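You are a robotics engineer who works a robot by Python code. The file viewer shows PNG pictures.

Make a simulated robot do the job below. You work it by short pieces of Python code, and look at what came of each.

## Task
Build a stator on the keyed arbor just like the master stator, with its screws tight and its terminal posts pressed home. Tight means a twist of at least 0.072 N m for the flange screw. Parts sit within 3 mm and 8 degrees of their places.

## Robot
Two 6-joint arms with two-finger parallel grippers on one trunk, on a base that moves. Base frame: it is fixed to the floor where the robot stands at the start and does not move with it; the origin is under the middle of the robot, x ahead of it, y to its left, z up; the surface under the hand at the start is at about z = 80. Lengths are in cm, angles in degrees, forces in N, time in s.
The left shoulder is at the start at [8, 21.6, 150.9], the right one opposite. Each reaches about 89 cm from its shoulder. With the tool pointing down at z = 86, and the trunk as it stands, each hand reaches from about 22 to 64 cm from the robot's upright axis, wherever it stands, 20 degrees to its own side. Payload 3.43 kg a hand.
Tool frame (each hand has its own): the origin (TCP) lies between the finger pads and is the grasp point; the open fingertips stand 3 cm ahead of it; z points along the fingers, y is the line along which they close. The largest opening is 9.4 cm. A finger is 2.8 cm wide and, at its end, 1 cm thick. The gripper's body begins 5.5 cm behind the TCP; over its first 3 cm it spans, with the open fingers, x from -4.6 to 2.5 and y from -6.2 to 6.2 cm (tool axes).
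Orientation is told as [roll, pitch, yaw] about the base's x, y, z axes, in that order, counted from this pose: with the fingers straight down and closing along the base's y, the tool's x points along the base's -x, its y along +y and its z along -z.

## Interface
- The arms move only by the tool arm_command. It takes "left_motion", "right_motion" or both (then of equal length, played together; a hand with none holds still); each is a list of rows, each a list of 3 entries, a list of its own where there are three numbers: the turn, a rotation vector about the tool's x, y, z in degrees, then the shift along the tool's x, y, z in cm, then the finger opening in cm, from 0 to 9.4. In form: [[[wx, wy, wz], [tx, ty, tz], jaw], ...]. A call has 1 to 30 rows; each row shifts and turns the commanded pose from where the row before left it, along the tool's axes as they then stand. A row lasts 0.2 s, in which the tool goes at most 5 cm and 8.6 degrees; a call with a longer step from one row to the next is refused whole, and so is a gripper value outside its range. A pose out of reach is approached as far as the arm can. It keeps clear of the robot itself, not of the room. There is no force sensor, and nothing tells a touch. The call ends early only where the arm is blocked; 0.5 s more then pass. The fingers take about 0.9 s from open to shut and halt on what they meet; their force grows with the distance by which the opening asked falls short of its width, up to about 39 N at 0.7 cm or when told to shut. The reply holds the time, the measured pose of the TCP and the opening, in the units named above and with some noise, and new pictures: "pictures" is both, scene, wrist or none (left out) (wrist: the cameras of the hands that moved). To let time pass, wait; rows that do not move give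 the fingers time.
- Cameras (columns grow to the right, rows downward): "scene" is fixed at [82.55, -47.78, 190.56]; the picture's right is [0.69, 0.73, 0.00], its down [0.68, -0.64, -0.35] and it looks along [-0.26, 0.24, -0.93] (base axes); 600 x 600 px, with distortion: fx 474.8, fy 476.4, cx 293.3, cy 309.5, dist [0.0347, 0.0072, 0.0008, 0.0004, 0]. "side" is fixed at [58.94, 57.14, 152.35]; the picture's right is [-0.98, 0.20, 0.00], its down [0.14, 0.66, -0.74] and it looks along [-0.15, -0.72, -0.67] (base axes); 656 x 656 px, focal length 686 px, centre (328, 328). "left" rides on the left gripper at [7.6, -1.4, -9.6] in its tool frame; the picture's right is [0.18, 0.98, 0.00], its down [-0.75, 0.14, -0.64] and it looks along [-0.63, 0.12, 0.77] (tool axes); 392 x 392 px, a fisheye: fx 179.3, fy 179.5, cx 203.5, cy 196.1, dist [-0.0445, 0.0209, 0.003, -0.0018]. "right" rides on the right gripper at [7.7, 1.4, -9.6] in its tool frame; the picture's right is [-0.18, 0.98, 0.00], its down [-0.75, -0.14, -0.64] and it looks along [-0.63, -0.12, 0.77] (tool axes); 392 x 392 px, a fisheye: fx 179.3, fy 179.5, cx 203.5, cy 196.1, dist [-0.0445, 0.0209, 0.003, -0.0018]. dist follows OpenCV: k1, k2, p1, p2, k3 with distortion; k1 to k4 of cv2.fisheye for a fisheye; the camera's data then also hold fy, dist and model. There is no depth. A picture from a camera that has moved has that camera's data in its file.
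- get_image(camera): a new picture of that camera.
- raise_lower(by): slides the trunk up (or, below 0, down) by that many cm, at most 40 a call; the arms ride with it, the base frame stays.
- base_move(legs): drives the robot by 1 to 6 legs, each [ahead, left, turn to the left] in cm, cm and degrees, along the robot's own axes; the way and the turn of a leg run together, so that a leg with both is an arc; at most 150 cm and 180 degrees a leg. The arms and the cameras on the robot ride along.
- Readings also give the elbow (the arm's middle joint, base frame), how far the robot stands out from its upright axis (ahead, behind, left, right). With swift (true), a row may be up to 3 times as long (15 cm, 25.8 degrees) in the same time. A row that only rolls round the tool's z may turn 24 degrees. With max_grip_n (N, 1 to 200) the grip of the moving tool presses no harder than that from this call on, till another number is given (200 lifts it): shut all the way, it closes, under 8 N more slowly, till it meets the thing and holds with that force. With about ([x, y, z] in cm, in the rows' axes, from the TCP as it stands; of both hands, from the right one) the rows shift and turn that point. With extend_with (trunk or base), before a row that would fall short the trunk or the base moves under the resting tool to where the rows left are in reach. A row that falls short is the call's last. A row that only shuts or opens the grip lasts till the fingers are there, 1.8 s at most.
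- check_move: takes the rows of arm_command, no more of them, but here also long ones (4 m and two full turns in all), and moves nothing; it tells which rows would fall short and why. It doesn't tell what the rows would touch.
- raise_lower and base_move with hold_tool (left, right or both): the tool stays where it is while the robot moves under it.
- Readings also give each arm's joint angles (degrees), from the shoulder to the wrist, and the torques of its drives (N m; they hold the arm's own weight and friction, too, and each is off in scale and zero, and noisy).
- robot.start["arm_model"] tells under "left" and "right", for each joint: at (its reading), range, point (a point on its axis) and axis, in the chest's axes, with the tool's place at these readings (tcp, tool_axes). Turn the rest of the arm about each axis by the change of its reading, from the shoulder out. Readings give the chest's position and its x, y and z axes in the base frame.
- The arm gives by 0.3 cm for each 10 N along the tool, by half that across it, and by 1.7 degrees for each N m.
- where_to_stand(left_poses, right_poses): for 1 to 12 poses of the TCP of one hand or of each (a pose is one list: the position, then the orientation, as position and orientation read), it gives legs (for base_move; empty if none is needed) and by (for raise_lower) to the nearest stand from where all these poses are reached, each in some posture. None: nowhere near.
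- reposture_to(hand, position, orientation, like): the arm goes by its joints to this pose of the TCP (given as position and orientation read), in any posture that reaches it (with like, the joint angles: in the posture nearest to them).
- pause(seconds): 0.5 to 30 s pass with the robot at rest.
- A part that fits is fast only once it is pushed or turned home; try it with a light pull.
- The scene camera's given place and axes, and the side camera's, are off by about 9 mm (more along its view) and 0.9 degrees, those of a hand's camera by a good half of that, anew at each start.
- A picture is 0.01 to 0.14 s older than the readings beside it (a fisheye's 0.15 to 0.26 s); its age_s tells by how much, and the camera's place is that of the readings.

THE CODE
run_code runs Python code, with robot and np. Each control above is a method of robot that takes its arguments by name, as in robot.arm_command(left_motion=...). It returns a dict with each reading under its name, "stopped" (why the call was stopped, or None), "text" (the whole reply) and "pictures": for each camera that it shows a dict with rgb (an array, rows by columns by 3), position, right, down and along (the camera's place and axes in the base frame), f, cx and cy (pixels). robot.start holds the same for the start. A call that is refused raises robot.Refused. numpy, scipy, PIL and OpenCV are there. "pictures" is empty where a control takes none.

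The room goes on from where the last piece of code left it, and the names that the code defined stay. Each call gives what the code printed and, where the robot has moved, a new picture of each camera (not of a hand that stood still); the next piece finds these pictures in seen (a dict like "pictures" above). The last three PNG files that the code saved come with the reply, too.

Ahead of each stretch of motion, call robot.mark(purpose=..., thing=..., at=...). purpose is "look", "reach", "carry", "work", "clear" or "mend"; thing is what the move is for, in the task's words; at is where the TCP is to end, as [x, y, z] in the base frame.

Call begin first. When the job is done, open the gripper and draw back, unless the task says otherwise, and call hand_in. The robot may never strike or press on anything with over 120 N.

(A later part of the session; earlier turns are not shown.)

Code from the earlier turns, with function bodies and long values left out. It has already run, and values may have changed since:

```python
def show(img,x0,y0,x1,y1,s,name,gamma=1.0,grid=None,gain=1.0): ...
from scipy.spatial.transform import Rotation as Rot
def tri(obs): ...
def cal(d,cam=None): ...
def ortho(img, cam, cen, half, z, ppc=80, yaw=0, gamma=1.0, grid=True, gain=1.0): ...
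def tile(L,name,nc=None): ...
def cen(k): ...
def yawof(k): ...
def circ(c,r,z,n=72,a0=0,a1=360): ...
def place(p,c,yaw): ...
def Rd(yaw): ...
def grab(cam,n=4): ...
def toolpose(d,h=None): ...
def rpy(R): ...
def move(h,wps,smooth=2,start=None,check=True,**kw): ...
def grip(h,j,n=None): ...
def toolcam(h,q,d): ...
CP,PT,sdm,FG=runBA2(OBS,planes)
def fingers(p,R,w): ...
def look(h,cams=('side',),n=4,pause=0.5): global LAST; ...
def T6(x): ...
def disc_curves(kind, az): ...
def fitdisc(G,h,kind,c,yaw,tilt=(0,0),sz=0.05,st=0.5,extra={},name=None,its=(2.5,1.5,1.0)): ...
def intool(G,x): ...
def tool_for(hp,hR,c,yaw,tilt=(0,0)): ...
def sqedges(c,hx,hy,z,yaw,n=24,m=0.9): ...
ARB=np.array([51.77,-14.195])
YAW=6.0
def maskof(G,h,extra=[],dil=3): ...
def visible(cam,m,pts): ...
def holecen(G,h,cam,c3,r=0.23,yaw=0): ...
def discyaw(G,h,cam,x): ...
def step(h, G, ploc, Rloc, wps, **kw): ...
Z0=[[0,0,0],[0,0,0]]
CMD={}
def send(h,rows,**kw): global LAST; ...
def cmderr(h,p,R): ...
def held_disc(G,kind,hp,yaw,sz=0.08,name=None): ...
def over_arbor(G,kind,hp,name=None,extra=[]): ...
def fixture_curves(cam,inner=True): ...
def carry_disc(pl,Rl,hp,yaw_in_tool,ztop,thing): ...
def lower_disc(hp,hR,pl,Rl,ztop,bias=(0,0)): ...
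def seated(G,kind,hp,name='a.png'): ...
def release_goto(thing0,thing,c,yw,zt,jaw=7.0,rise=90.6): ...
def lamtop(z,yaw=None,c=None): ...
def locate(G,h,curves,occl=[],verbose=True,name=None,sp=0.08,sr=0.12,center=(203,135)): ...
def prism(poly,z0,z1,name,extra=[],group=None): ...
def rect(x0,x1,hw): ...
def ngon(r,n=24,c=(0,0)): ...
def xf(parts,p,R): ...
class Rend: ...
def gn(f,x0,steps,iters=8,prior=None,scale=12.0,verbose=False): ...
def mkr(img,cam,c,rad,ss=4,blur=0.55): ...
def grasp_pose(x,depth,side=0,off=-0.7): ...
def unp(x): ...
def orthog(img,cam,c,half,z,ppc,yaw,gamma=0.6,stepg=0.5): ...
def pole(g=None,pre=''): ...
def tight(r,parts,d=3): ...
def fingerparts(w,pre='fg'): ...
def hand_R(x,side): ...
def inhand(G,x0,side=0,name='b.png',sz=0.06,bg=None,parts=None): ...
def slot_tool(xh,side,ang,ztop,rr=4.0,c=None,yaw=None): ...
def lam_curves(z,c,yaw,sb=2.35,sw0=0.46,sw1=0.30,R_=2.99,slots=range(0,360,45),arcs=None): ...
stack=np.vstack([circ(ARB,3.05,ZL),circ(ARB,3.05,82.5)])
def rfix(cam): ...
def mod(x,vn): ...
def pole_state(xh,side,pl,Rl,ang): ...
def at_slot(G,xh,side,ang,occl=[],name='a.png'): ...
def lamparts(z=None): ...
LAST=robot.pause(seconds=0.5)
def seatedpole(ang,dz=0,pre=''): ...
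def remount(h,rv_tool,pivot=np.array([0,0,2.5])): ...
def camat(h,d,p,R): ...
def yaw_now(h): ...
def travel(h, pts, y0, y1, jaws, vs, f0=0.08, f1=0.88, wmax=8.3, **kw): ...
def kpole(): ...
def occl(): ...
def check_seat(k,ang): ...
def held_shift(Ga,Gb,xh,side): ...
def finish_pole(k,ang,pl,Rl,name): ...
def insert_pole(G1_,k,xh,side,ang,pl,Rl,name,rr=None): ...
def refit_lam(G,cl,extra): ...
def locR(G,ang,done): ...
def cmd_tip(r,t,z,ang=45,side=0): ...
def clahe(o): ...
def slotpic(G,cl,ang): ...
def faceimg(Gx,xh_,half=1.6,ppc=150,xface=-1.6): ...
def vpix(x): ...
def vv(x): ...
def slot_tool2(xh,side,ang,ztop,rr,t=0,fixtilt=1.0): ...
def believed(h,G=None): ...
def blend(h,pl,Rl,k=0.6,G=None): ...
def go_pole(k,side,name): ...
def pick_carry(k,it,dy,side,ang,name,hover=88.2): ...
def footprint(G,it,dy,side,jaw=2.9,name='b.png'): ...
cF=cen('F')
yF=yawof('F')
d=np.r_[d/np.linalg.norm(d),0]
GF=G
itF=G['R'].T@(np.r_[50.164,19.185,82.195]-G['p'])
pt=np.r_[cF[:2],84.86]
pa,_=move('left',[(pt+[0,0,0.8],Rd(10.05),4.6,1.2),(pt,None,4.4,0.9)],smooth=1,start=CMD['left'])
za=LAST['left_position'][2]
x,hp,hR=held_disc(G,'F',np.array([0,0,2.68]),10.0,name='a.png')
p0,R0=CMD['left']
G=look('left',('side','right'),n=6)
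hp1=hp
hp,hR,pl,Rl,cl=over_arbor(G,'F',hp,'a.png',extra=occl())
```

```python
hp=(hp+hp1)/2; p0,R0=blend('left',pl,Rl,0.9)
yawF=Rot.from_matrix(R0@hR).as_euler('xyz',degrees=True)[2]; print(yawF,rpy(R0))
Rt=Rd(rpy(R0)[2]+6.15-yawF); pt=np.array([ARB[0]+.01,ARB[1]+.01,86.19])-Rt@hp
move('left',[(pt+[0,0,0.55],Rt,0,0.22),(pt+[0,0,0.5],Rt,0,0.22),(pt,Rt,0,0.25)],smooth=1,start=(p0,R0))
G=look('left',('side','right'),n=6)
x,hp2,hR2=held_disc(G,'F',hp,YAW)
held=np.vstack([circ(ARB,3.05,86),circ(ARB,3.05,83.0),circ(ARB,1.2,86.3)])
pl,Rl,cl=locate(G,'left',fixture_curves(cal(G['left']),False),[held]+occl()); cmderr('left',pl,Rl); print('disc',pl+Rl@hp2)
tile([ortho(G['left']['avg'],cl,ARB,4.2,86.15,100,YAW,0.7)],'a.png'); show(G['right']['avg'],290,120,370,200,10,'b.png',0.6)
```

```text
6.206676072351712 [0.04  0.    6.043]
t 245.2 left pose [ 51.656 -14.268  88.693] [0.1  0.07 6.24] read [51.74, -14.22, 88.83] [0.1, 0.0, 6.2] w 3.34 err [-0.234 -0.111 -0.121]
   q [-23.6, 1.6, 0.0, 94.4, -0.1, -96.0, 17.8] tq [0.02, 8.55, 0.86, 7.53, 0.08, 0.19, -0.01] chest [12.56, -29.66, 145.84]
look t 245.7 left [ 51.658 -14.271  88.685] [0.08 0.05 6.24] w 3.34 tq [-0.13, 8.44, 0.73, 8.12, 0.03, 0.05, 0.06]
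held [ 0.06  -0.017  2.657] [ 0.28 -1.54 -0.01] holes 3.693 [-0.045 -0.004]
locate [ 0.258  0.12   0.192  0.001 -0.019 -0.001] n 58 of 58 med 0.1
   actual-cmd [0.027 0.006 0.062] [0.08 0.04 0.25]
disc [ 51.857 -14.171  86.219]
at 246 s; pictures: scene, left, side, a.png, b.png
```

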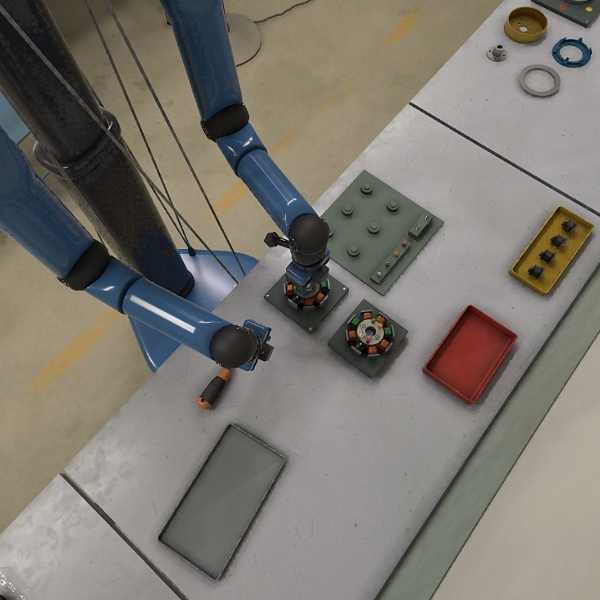

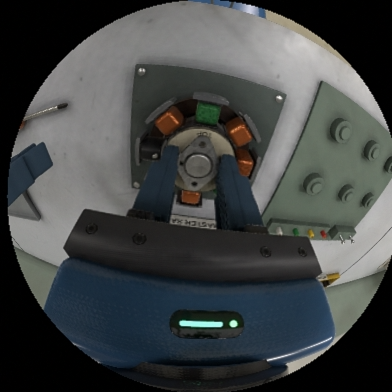

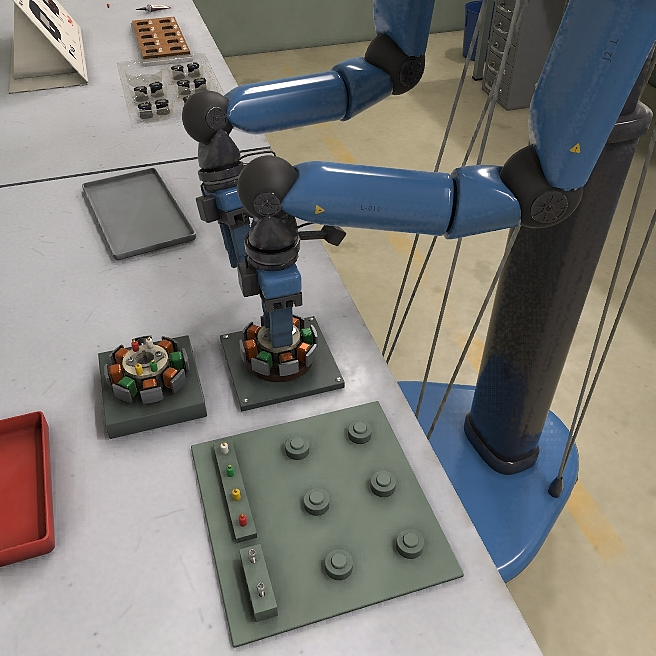

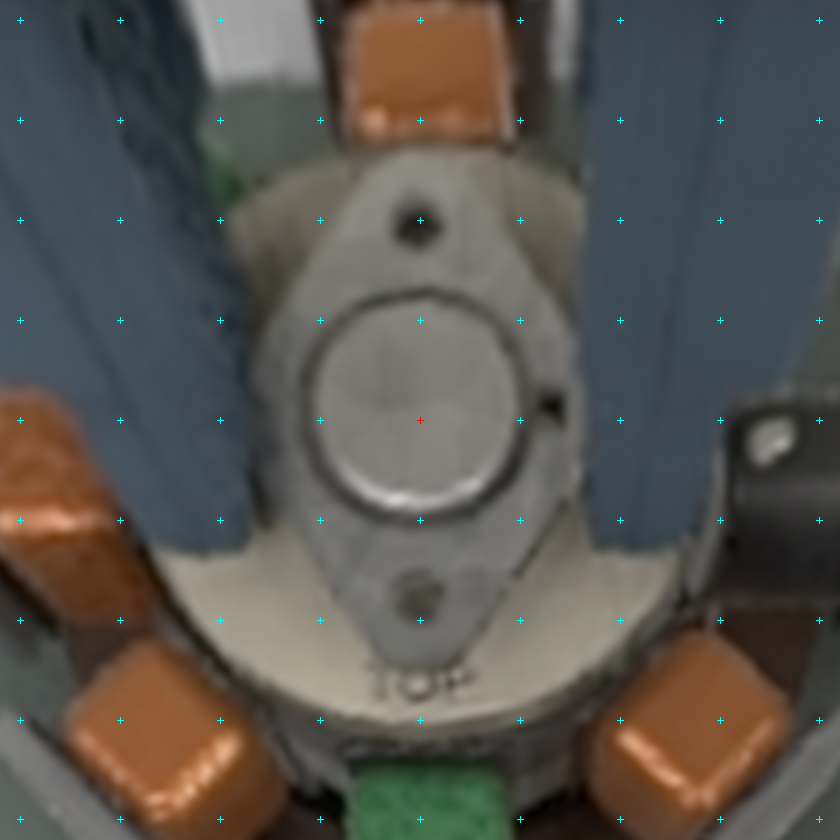

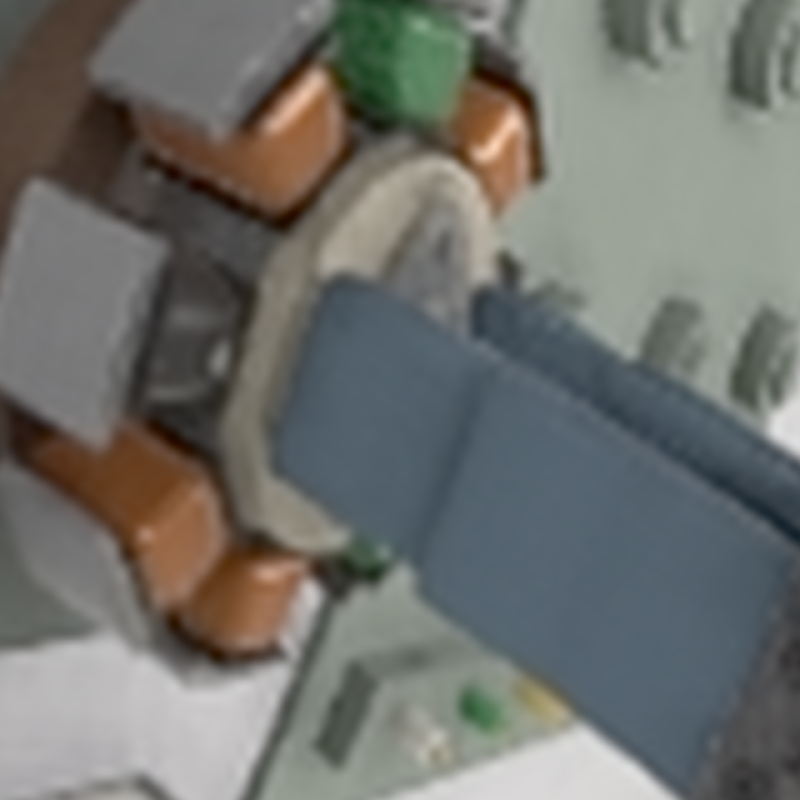

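```python
blend('left',pl,Rl,0.4)
robot.mark(purpose='clear',thing='flange',at=CMD['left'][0].tolist()); grip('left',4.2)
G=look('left',('side','right','scene'),n=8); GFL=G
pl,Rl,cl=locate(G,'left',fixture_curves(cal(G['left']),False),[held]+occl()); cmderr('left',pl,Rl)
tile([ortho(G['left']['avg'],cl,ARB,4.2,86.06,100,YAW,0.7)],'a.png')
Gs={c:grab(c,10) for c in('side','scene')}
show(Gs['side']['avg'],205,430,290,630,6,'b.png',0.7,grid=10); show(Gs['scene']['avg'],365,205,440,290,12,'c.png',0.7,grid=10)
```

```text
t 246.7 left pose [ 51.737 -14.125  88.871] [0.17 0.1  5.79] read [51.76, -14.22, 88.8] [0.2, 0.0, 5.8] w 4.24 
   q [-23.5, 1.6, 0.0, 94.4, -0.1, -96.0, 17.3] tq [0.0, 8.72, 0.79, 7.98, -0.09, 0.08, 0.02] chest [12.56, -29.67, 145.84]
look t 247.2 left [ 51.737 -14.125  88.871] [0.17 0.1  5.79] w 4.24 tq [0.08, 8.65, 0.9, 7.92, -0.08, 0.11, 0.01]
locate [ 0.195 -0.032 -0.016 -0.038 -0.066 -0.035] n 56 of 56 med 0.09
   actual-cmd [ 0.032 -0.002  0.016] [ 0.08  0.05 -0.32]
at 247 s; pictures: scene, left, side, a.png, b.png, c.png
```

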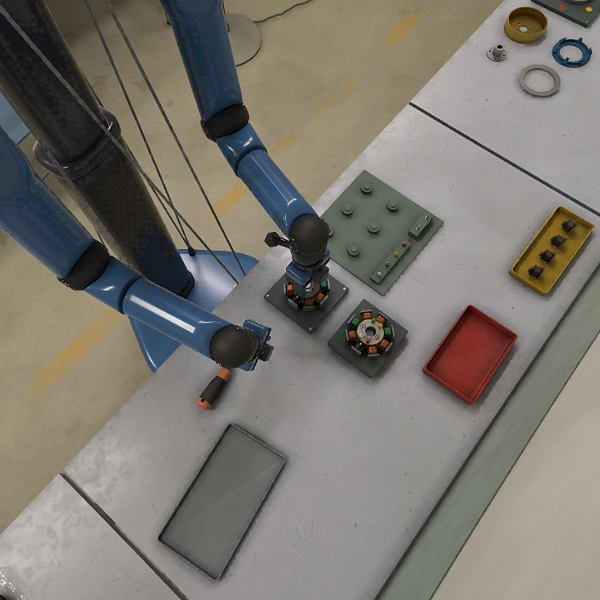

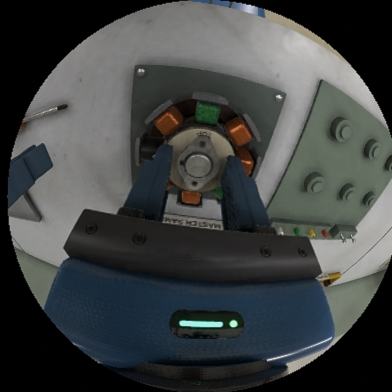

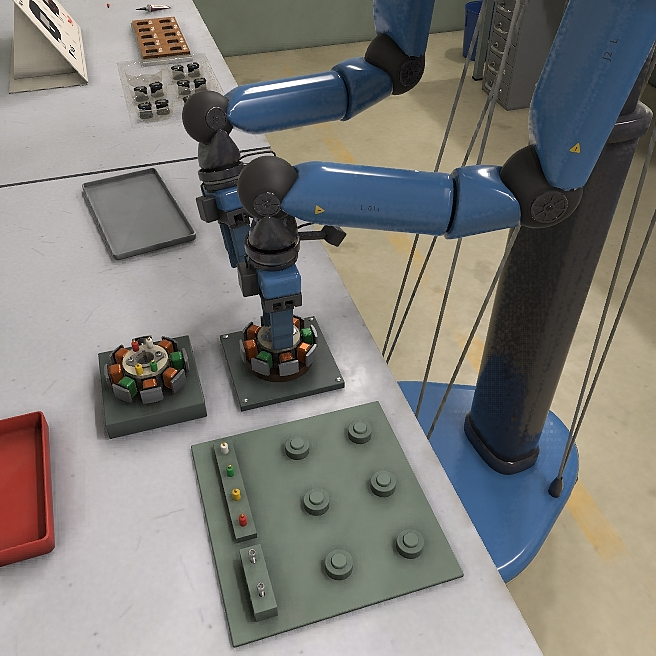

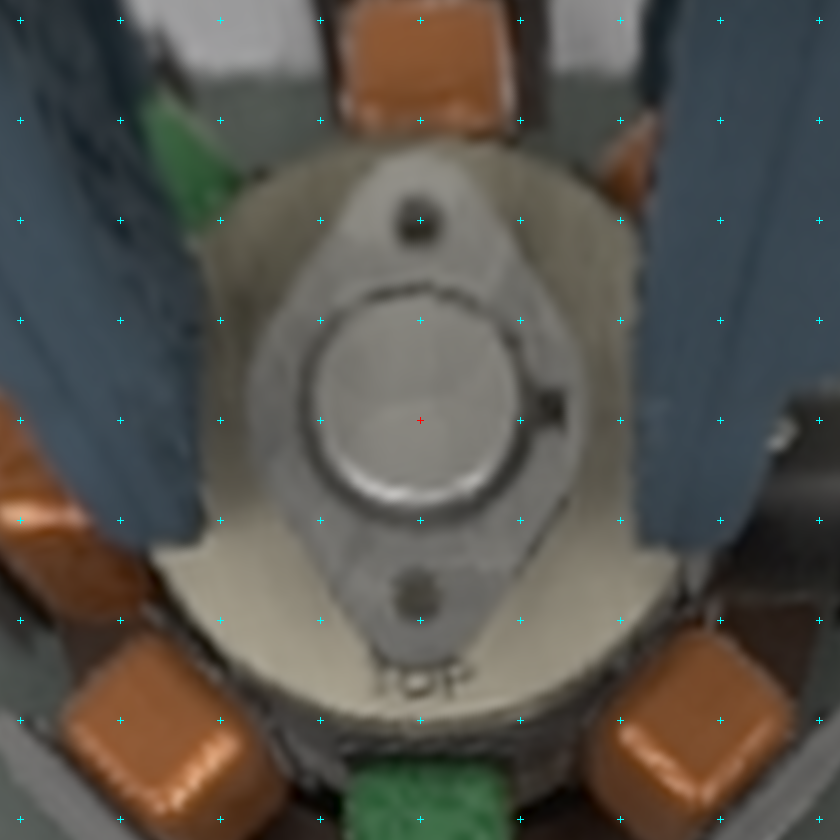

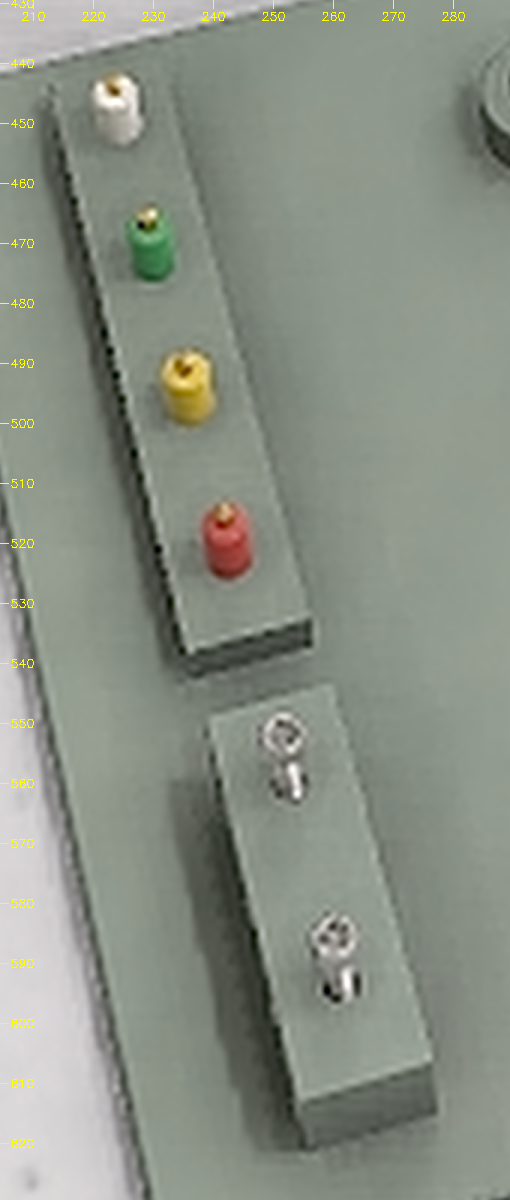

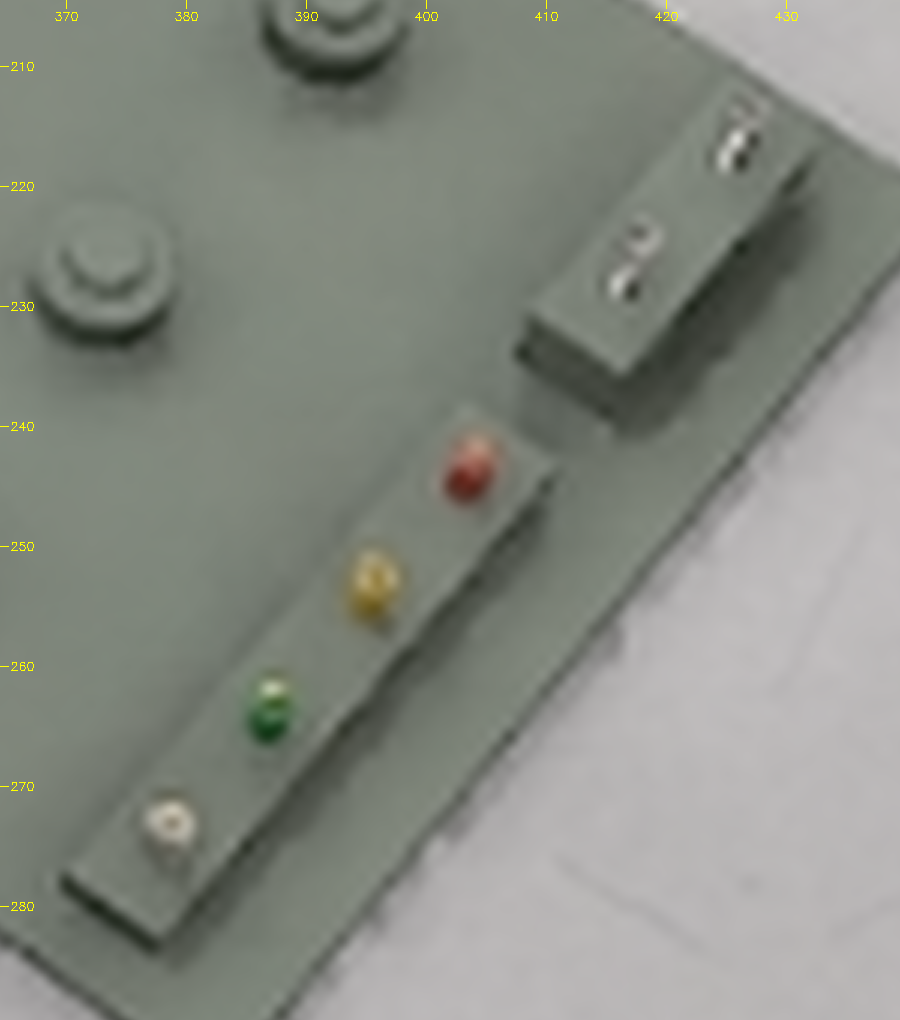

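```python
cs=cal(Gs['side']); cc=cal(Gs['scene'])
T=[]
T.append(show(Gs['side']['avg'],240,540,275,605,14,None,0.8,grid=5))
T.append(show(GFL['left']['avg'],325,218,362,283,14,None,0.7,grid=5))
tile([t[:,:490] for t in T],'a.png',2)
show(GF['left']['avg'],45,180,225,240,6,'b.png',0.7,grid=10)
for n,a,b in [('s1',(251.7,551.7),(418.3,224.3)),('s2',(260,585.3),(426.5,213.5)),('blk',(253.8,612.5),(432,217.3)),('blk2',(239,549),(416.2,235.5)),('blk3',(259.7,543.3),(409,230.7)),('bar',(235.6,538),(410.7,243)),('bar2',(256.2,532.3),(403.5,238.3)),
   ('w',(223.5,443),(378.9,272.3)),('g',(229.3,465),(387.4,261.8)),('y',(235.3,489.3),(395.9,251.7)),('r',(241.9,514.2),(404.3,241.7))]:
    print(n,tri([(cs,np.array(a)),(cc,np.array(b))]))
```

```text
s1 (array([59.383, 17.708, 84.517]), array([ 0.026, -0.009,  0.052,  0.037]))
s2 (array([58.966, 21.591, 84.439]), array([ 0.301, -0.105,  0.65 ,  0.457]))
blk (array([59.99 , 23.209, 82.177]), array([ 0.026, -0.009,  0.057,  0.039]))
blk2 (array([60.717, 16.031, 82.681]), array([ 0.034, -0.011,  0.068,  0.047]))
blk3 (array([58.423, 15.787, 82.665]), array([-0.161,  0.058, -0.323, -0.232]))
bar (array([60.968, 14.007, 81.7  ]), array([ 0.067, -0.023,  0.133,  0.092]))
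bar2 (array([58.634, 13.734, 81.666]), array([-0.215,  0.077, -0.419, -0.301]))
w (array([61.081,  1.518, 83.299]), array([-0.032,  0.011, -0.055, -0.039]))
g (array([60.681,  5.067, 83.374]), array([ 0.022, -0.008,  0.04 ,  0.029]))
y (array([60.317,  8.649, 83.327]), array([ 0.064, -0.023,  0.118,  0.084]))
r (array([59.925, 12.184, 83.389]), array([ 0.024, -0.008,  0.045,  0.032]))
at 247 s; pictures: a.png, b.png
```

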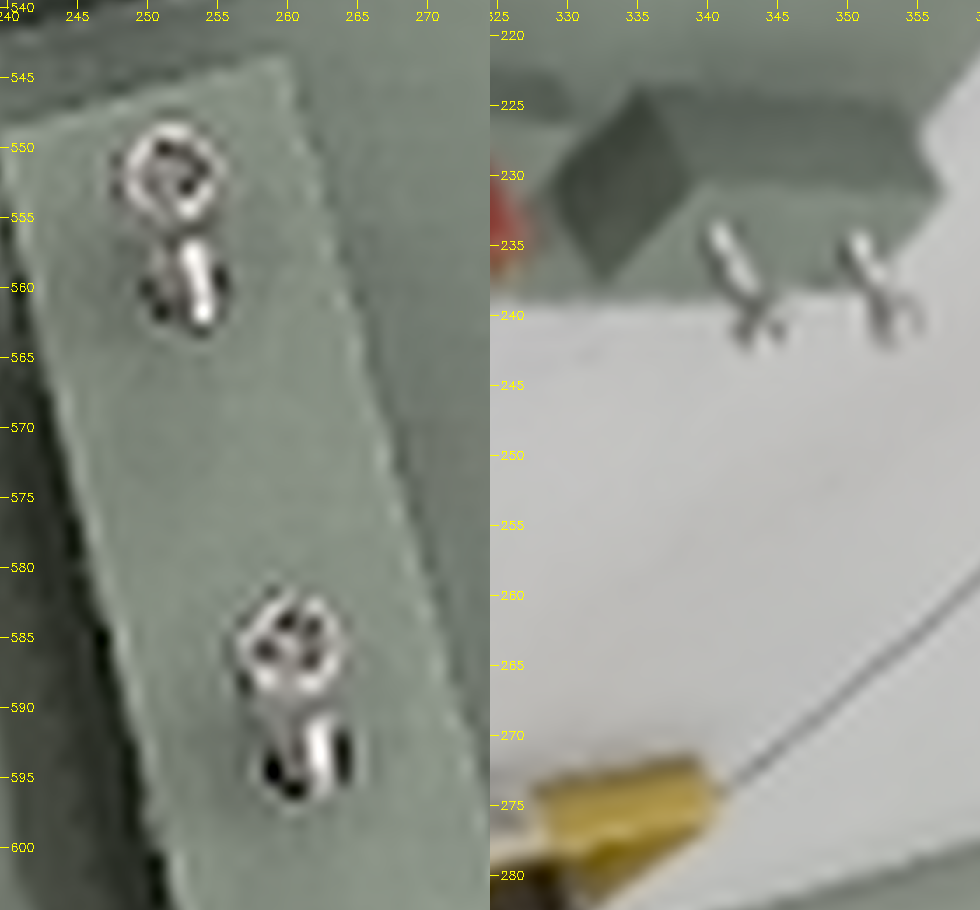

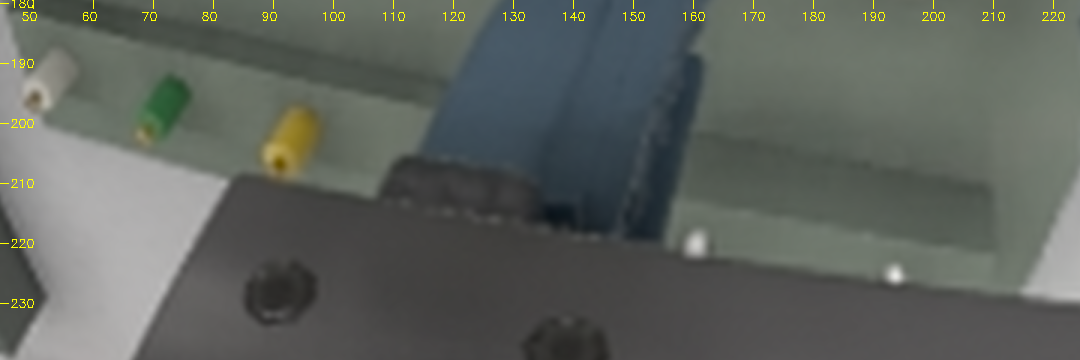

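```python
print([ (j['range']) for j in robot.start['arm_model']['left']['joints']] if 'joints' in robot.start['arm_model']['left'] else robot.start['arm_model']['left'])
SC={1:np.array([59.38,17.71,84.5]),2:np.array([58.97,21.55,84.5])}
blend('left',pl,Rl,0.5)
p0=CMD['left'][0]; pg=SC[1]+[0,0.13,4.2]; d=pg-p0; d[2]=0; d/=np.linalg.norm(d)
robot.mark(purpose='reach',thing='flange screw',at=(SC[1]+[0,0,2.65]).tolist())
travel('left',[np.r_[p0[:2],90.2],np.r_[(p0+3*d)[:2],91.0],pg-2.5*d+[0,0,1.6],pg+[0,0,0.6],pg],yaw_now('left'),96,[None,3.8,2.4,2.4,2.4],[1.4,3.0,4.0,2.4,1.0])
G=look('left',('side','right','scene'),n=8); GS1=G
show(G['left']['avg'],160,115,240,195,12,'a.png',0.8,grid=10); show(G['right']['avg'],295,125,355,185,14,'b.png',0.6,grid=10); show(G['side']['avg'],245,310,315,370,14,'c.png',0.6,grid=10)
```

```text
{'at': [-15.12, 17.29, 0.0, 96.22, 0.0, -113.51, 15.12], 'range': [[-107.0, 107.0], [-66.0, 124.0], [0.0, 0.0], [2.0, 147.0], [-164.0, 164.0], [-115.0, 115.0], [-172.0, 172.0]], 'point': [[7.96, 21.57, 10.21], [7.97, 21.57, 0.02], [11.09, 20.73, -10.36], [21.78, 17.84, -33.48], [32.2, 15.02, -32.82], [51.32, 9.86, -24.2], [51.32, 9.86, -31.2]], 'axis': [[-0.0002, 0.0001, 1.0], [-0.2608, -0.9654, 0.0], [0.0, 0.0, 0.0], [-0.2608, -0.9654, 0.0], [-0.8852, 0.2392, -0.3991], [-0.2608, -0.9654, 0.0], [-0.0002, 0.0, 1.0]], 'slides': [False, False, False, False, False, False, False], 'tcp': [51.32, 9.86, -44.7], 'tool_axes': [[-1.0, 0.0, -0.0002], [0.0, 1.0, 0.0], [0.0002, 0.0, -1.0]]}
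t 250.8 left pose [59.193 17.812 88.551] [-0.03 -0.09 96.04] read [59.27, 17.7, 88.54] [0.1, -0.1, 96.1] w 2.52 err [-0.187 -0.028 -0.149]
   q [17.7, 24.4, 0.0, 62.8, -0.1, -87.1, 66.5] tq [0.13, 14.54, 0.9, 8.1, -0.12, 0.07, 0.0] chest [12.56, -29.67, 145.84]
look t 251.3 left [59.188 17.814 88.541] [-0.03 -0.09 96.  ] w 2.52 tq [0.2, 14.81, 0.7, 7.77, -0.07, 0.1, 0.02]
at 251 s; pictures: scene, left, side, a.png, b.png, c.png
```

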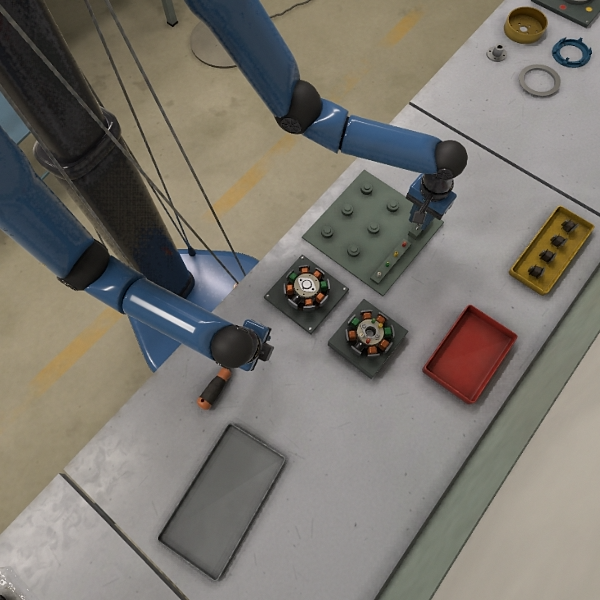

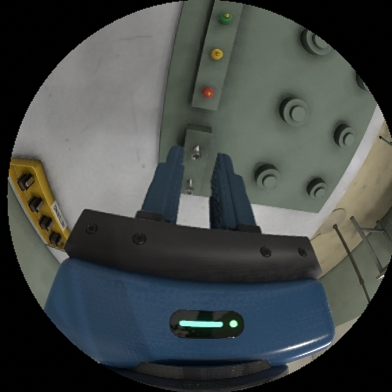

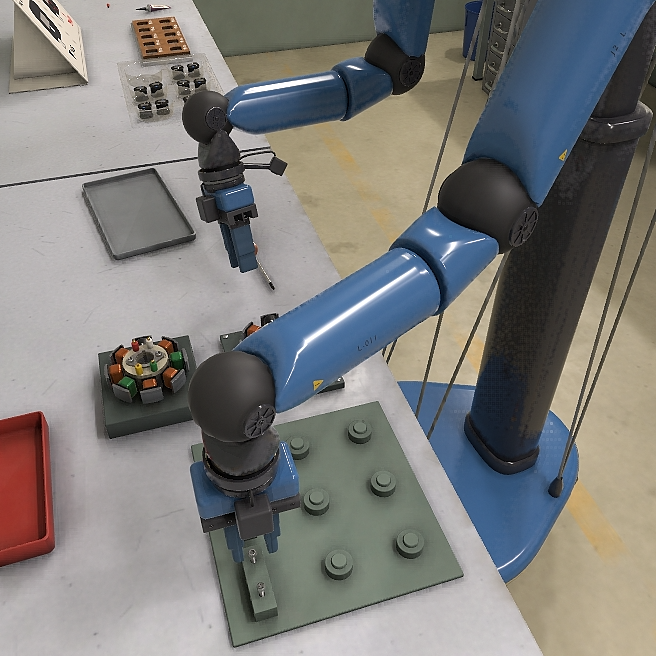

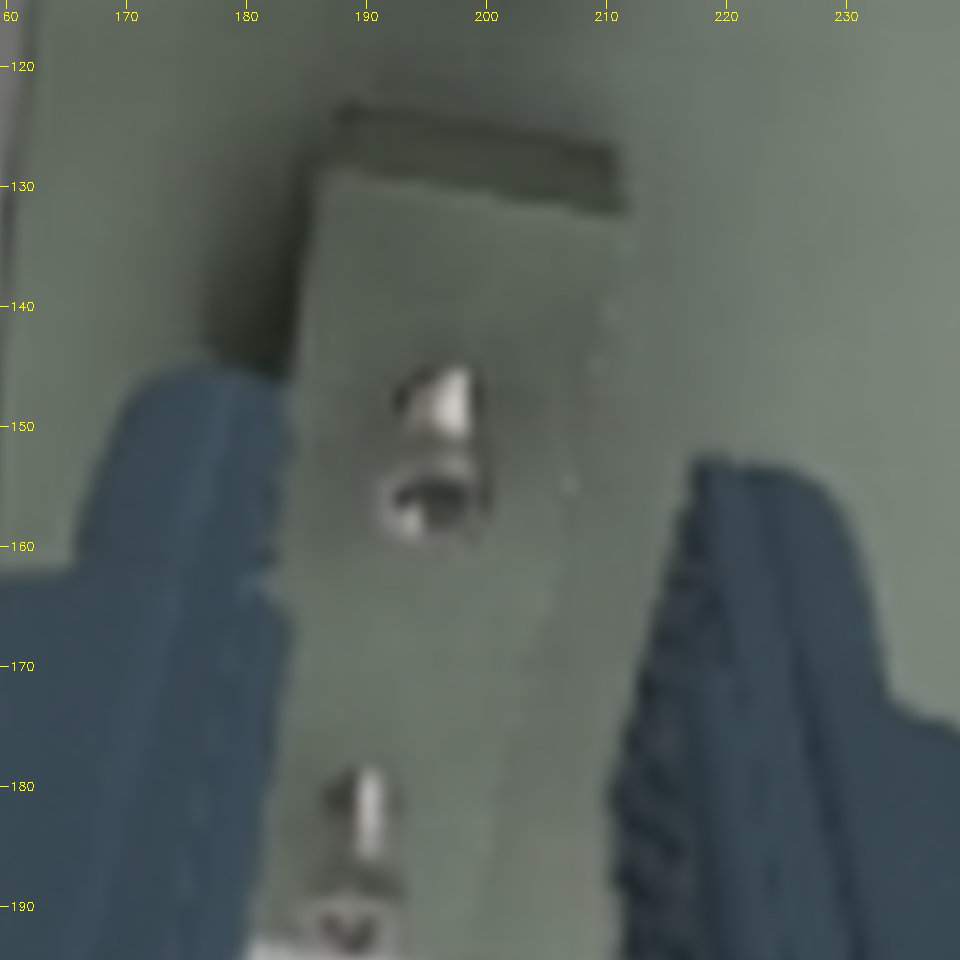

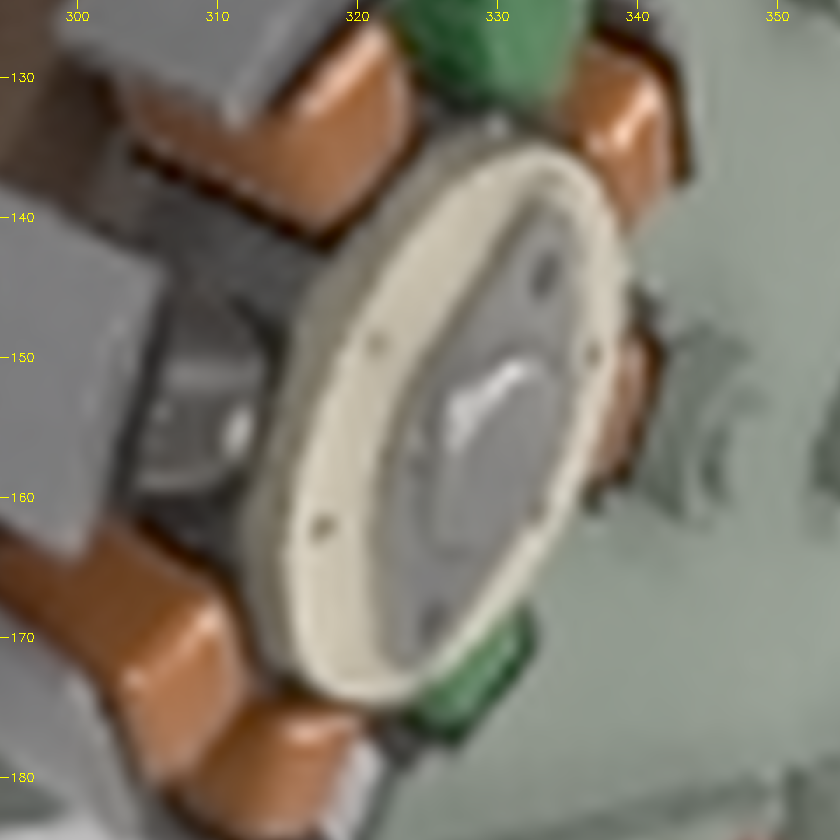

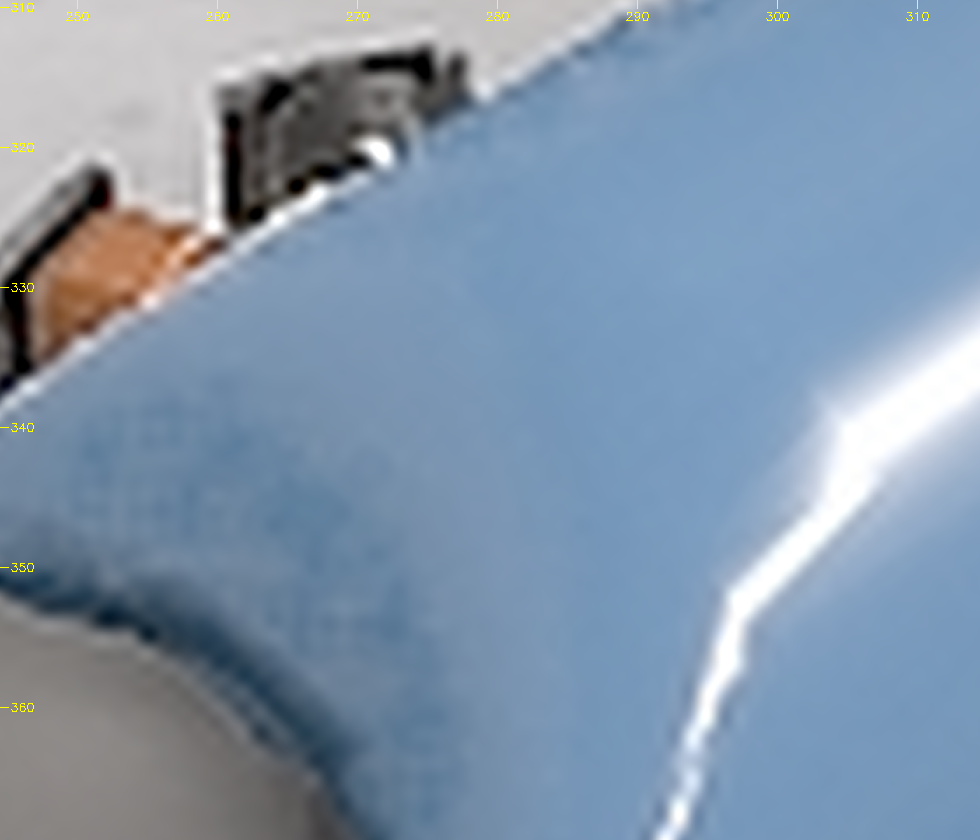

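```python
GRR={'right':GS1['right']}; GRR['p'],GRR['R']=toolpose(GS1['right']); GRR['w']=2.67
prr,Rrr,crr=locate(GRR,'right',rfix(cal(GRR['right'])),[stack]+occl(),name='a.png',center=(300,140)); cmderr('right',prr,Rrr)
plF,RlF,clF=locate(GFL,'left',fixture_curves(cal(GFL['left']),False),[held]+occl())
hl=[clF.proj(np.r_[holecen(GFL,'left',clF,place([s*1.85+0.1,0,0],np.r_[ARB,86.06],YAW)),86.06][None])[0] for s in(1,-1)]; print(hl)
for n,a,b in[('far',hl[0],(325.4,168.8)),('near',hl[1],(333.4,144.2))]:
    print(n,tri([(clF,a),(crr,np.array(b))]))
show(GS1['side']['avg'],225,520,285,605,11,'b.png',0.7,grid=10)
```

```text
locate [ 0.114  0.022  0.033  0.059 -0.    -0.018] n 63 of 63 med 0.1
   actual-cmd [ 0.071 -0.012  0.062] [-0.02 -0.06  0.11]
locate [ 0.199 -0.037 -0.017 -0.016 -0.044 -0.051] n 56 of 56 med 0.09
[array([194.062, 183.219]), array([202.095, 143.789])]
far (array([ 53.668, -13.988,  86.139]), array([ 0.003, -0.022,  0.006,  0.035]))
near (array([ 49.982, -14.363,  86.123]), array([ 0.004, -0.032, -0.001,  0.056]))
at 251 s; pictures: a.png, b.png
```

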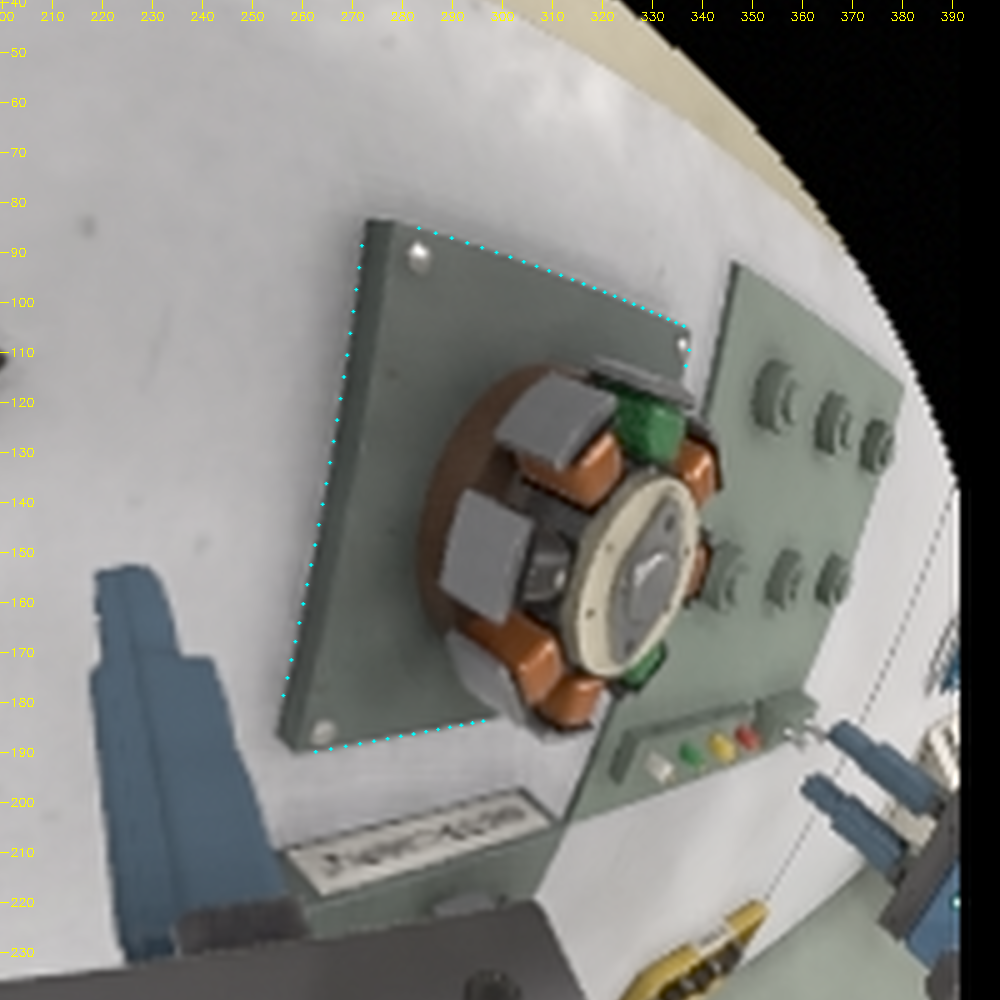

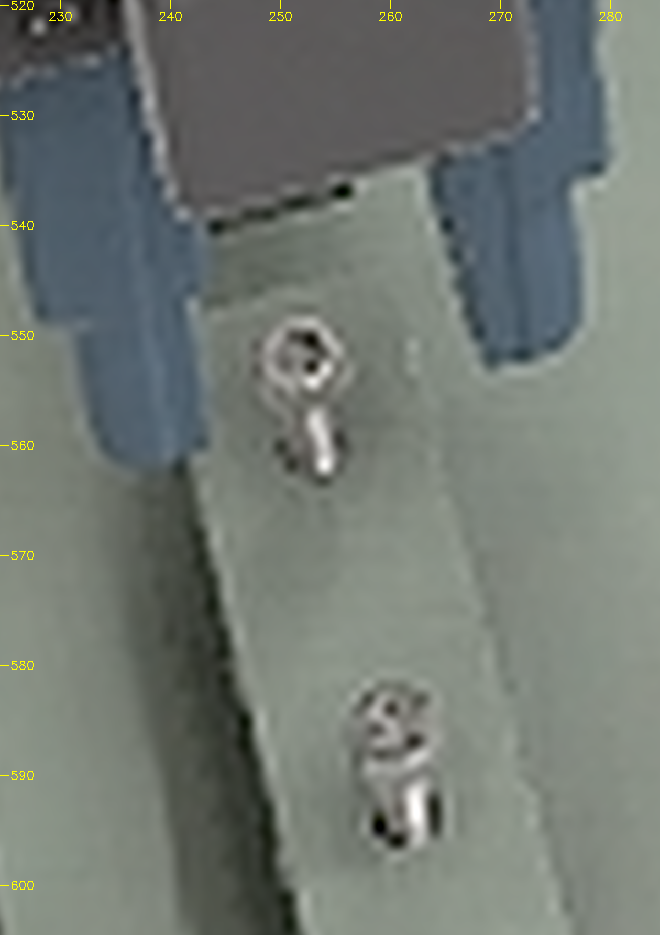

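```python
HOLE={'far':np.array([53.668,-13.988,86.13]),'near':np.array([49.982,-14.363,86.13])}
def screw(L=3.6,hr=0.37,hh=0.4,pre=''):
    return [prism(ngon(hr,16),-hh,0,pre+'head',group=16),prism(ngon(0.2,16),-hh-L,-hh,pre+'shank',group=16)]
G=GS1; cs=cal(G['side']); cl=cal(G['left'])
uvh=np.array([195.6,156.3]); print(tri([(cl,uvh),(cs,np.array([251.9,551.8]))]), cl.onz(uvh[None],84.5))
r=mkr(G['side']['avg'],cs,SC[1]+[0,0,0.5],3.4,6,0.35); r.lines=True
A=r.pic(xf(fingerparts(G['w']),G['p'],G['R'])+xf(screw(1.43),SC[1],np.eye(3)),9,0.7); tile(A,'a.png')
r=mkr(G['left']['avg'],cl,SC[1]+[0,0,0.5],3.0,6,0.35); r.lines=True
A=r.pic(xf(fingerparts(G['w']),G['p'],G['R'])+xf(screw(1.43),SC[1],np.eye(3)),9,0.7); tile(A,'b.png')
```

```text
(array([59.408, 17.71 , 84.485]), array([ 0.322,  0.063, -0.388,  0.098])) [[59.438 17.704 84.5  ]]
at 251 s; pictures: a.png, b.png
```

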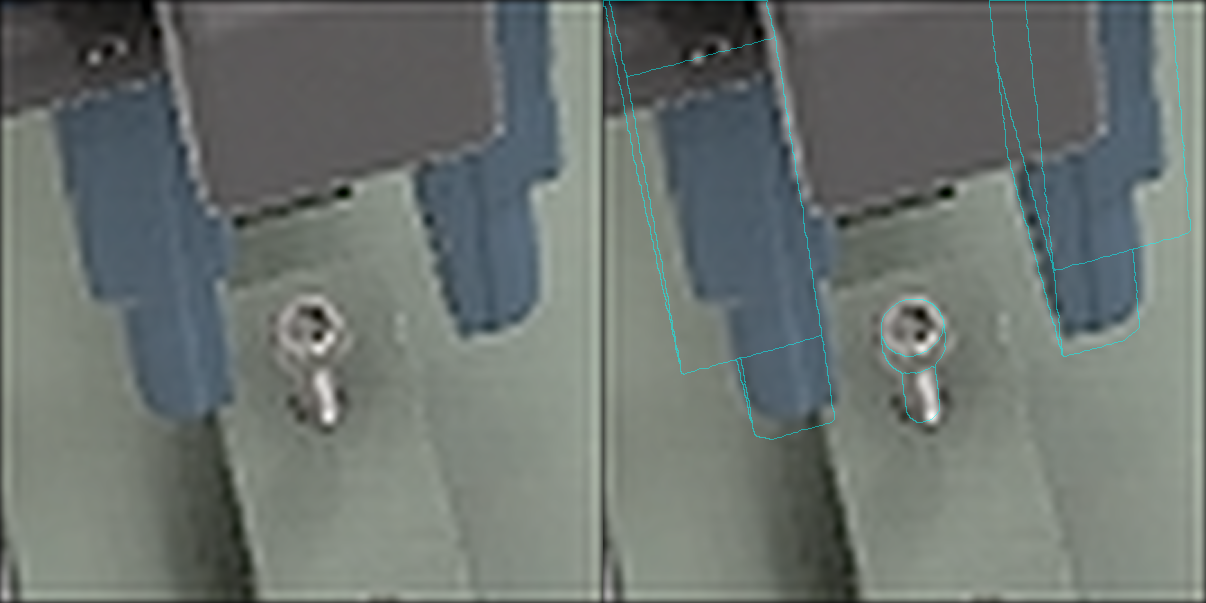

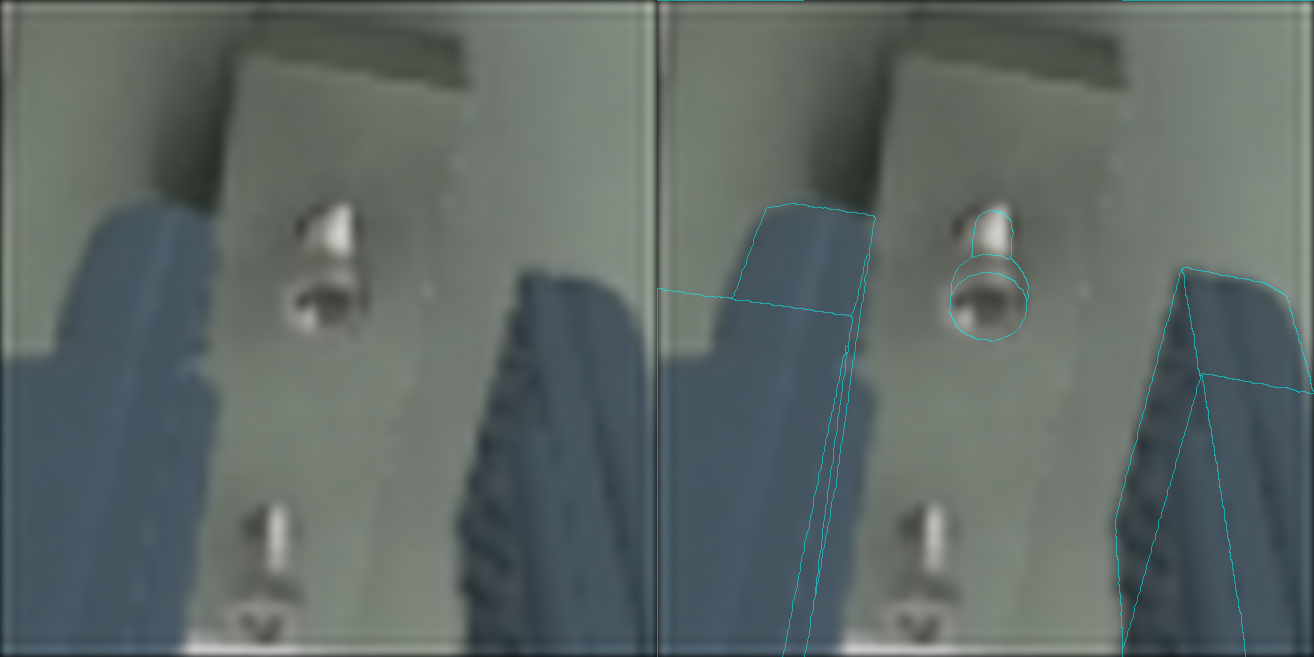

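```python
rel=np.array([0.245,-0.016,-4.22]); p0,R0=CMD['left']; pt=p0+rel+[0,0,2.68]; print(p0,pt)
pa,_=move('left',[(pt+[0,0,0.7],R0,1.9,0.9),(pt,R0,1.6,0.8)],smooth=1,start=(p0,R0))
grip('left',0.0,15)
G=look('left',('side',),n=8); GS1g=G
cl=toolcam('left',CP['left'],G['left']); cs=cal(G['side'])
r=mkr(G['side']['avg'],cs,SC[1]+[0,0,0.5],3.0,6,0.35); r.lines=True
A=r.pic(xf(fingerparts(G['w']),np.r_[SC[1][:2],84.485+2.68],G['R'])+xf(screw(1.43),SC[1],np.eye(3)),9,0.7); tile(A,'a.png')
r=mkr(G['left']['avg'],cl,np.array([0,0,3.0]),2.2,6,0.35); r.lines=True
A=r.pic(fingerparts(G['w'])+xf(screw(1.43),np.array([0,0,2.68]),np.diag([-1,1,-1.])),10,0.7); tile(A,'b.png')
```

```text
[59.38 17.84 88.7 ] [59.625 17.824 87.16 ]
t 252.4 left pose [59.57  17.677 86.962] [ 0.03 -0.01 96.07] read [59.6, 17.81, 87.15] [0.2, -0.1, 96.1] w 1.71 err [-0.055 -0.147 -0.198]
   q [17.5, 25.7, 0.0, 57.9, -0.1, -83.7, 66.6] tq [0.26, 15.55, 0.94, 7.4, -0.07, 0.18, -0.01] chest [12.55, -29.66, 145.84]
t 253.8 left pose [59.525 17.684 86.951] [ 0.05 -0.   96.08] read [59.55, 17.82, 87.14] [0.2, 0.0, 96.1] w 0.83 
   q [17.5, 25.6, 0.0, 57.9, -0.1, -83.7, 66.6] tq [-0.62, 15.37, 0.76, 7.34, -0.06, 0.22, 0.08] chest [12.55, -29.67, 145.85]
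look t 254.3 left [59.54  17.67  86.957] [ 0.08 -0.03 96.07] w 0.8 tq [-0.25, 15.11, 0.88, 7.3, 0.02, 0.13, 0.04]
at 254 s; pictures: scene, left, side, a.png, b.png
```

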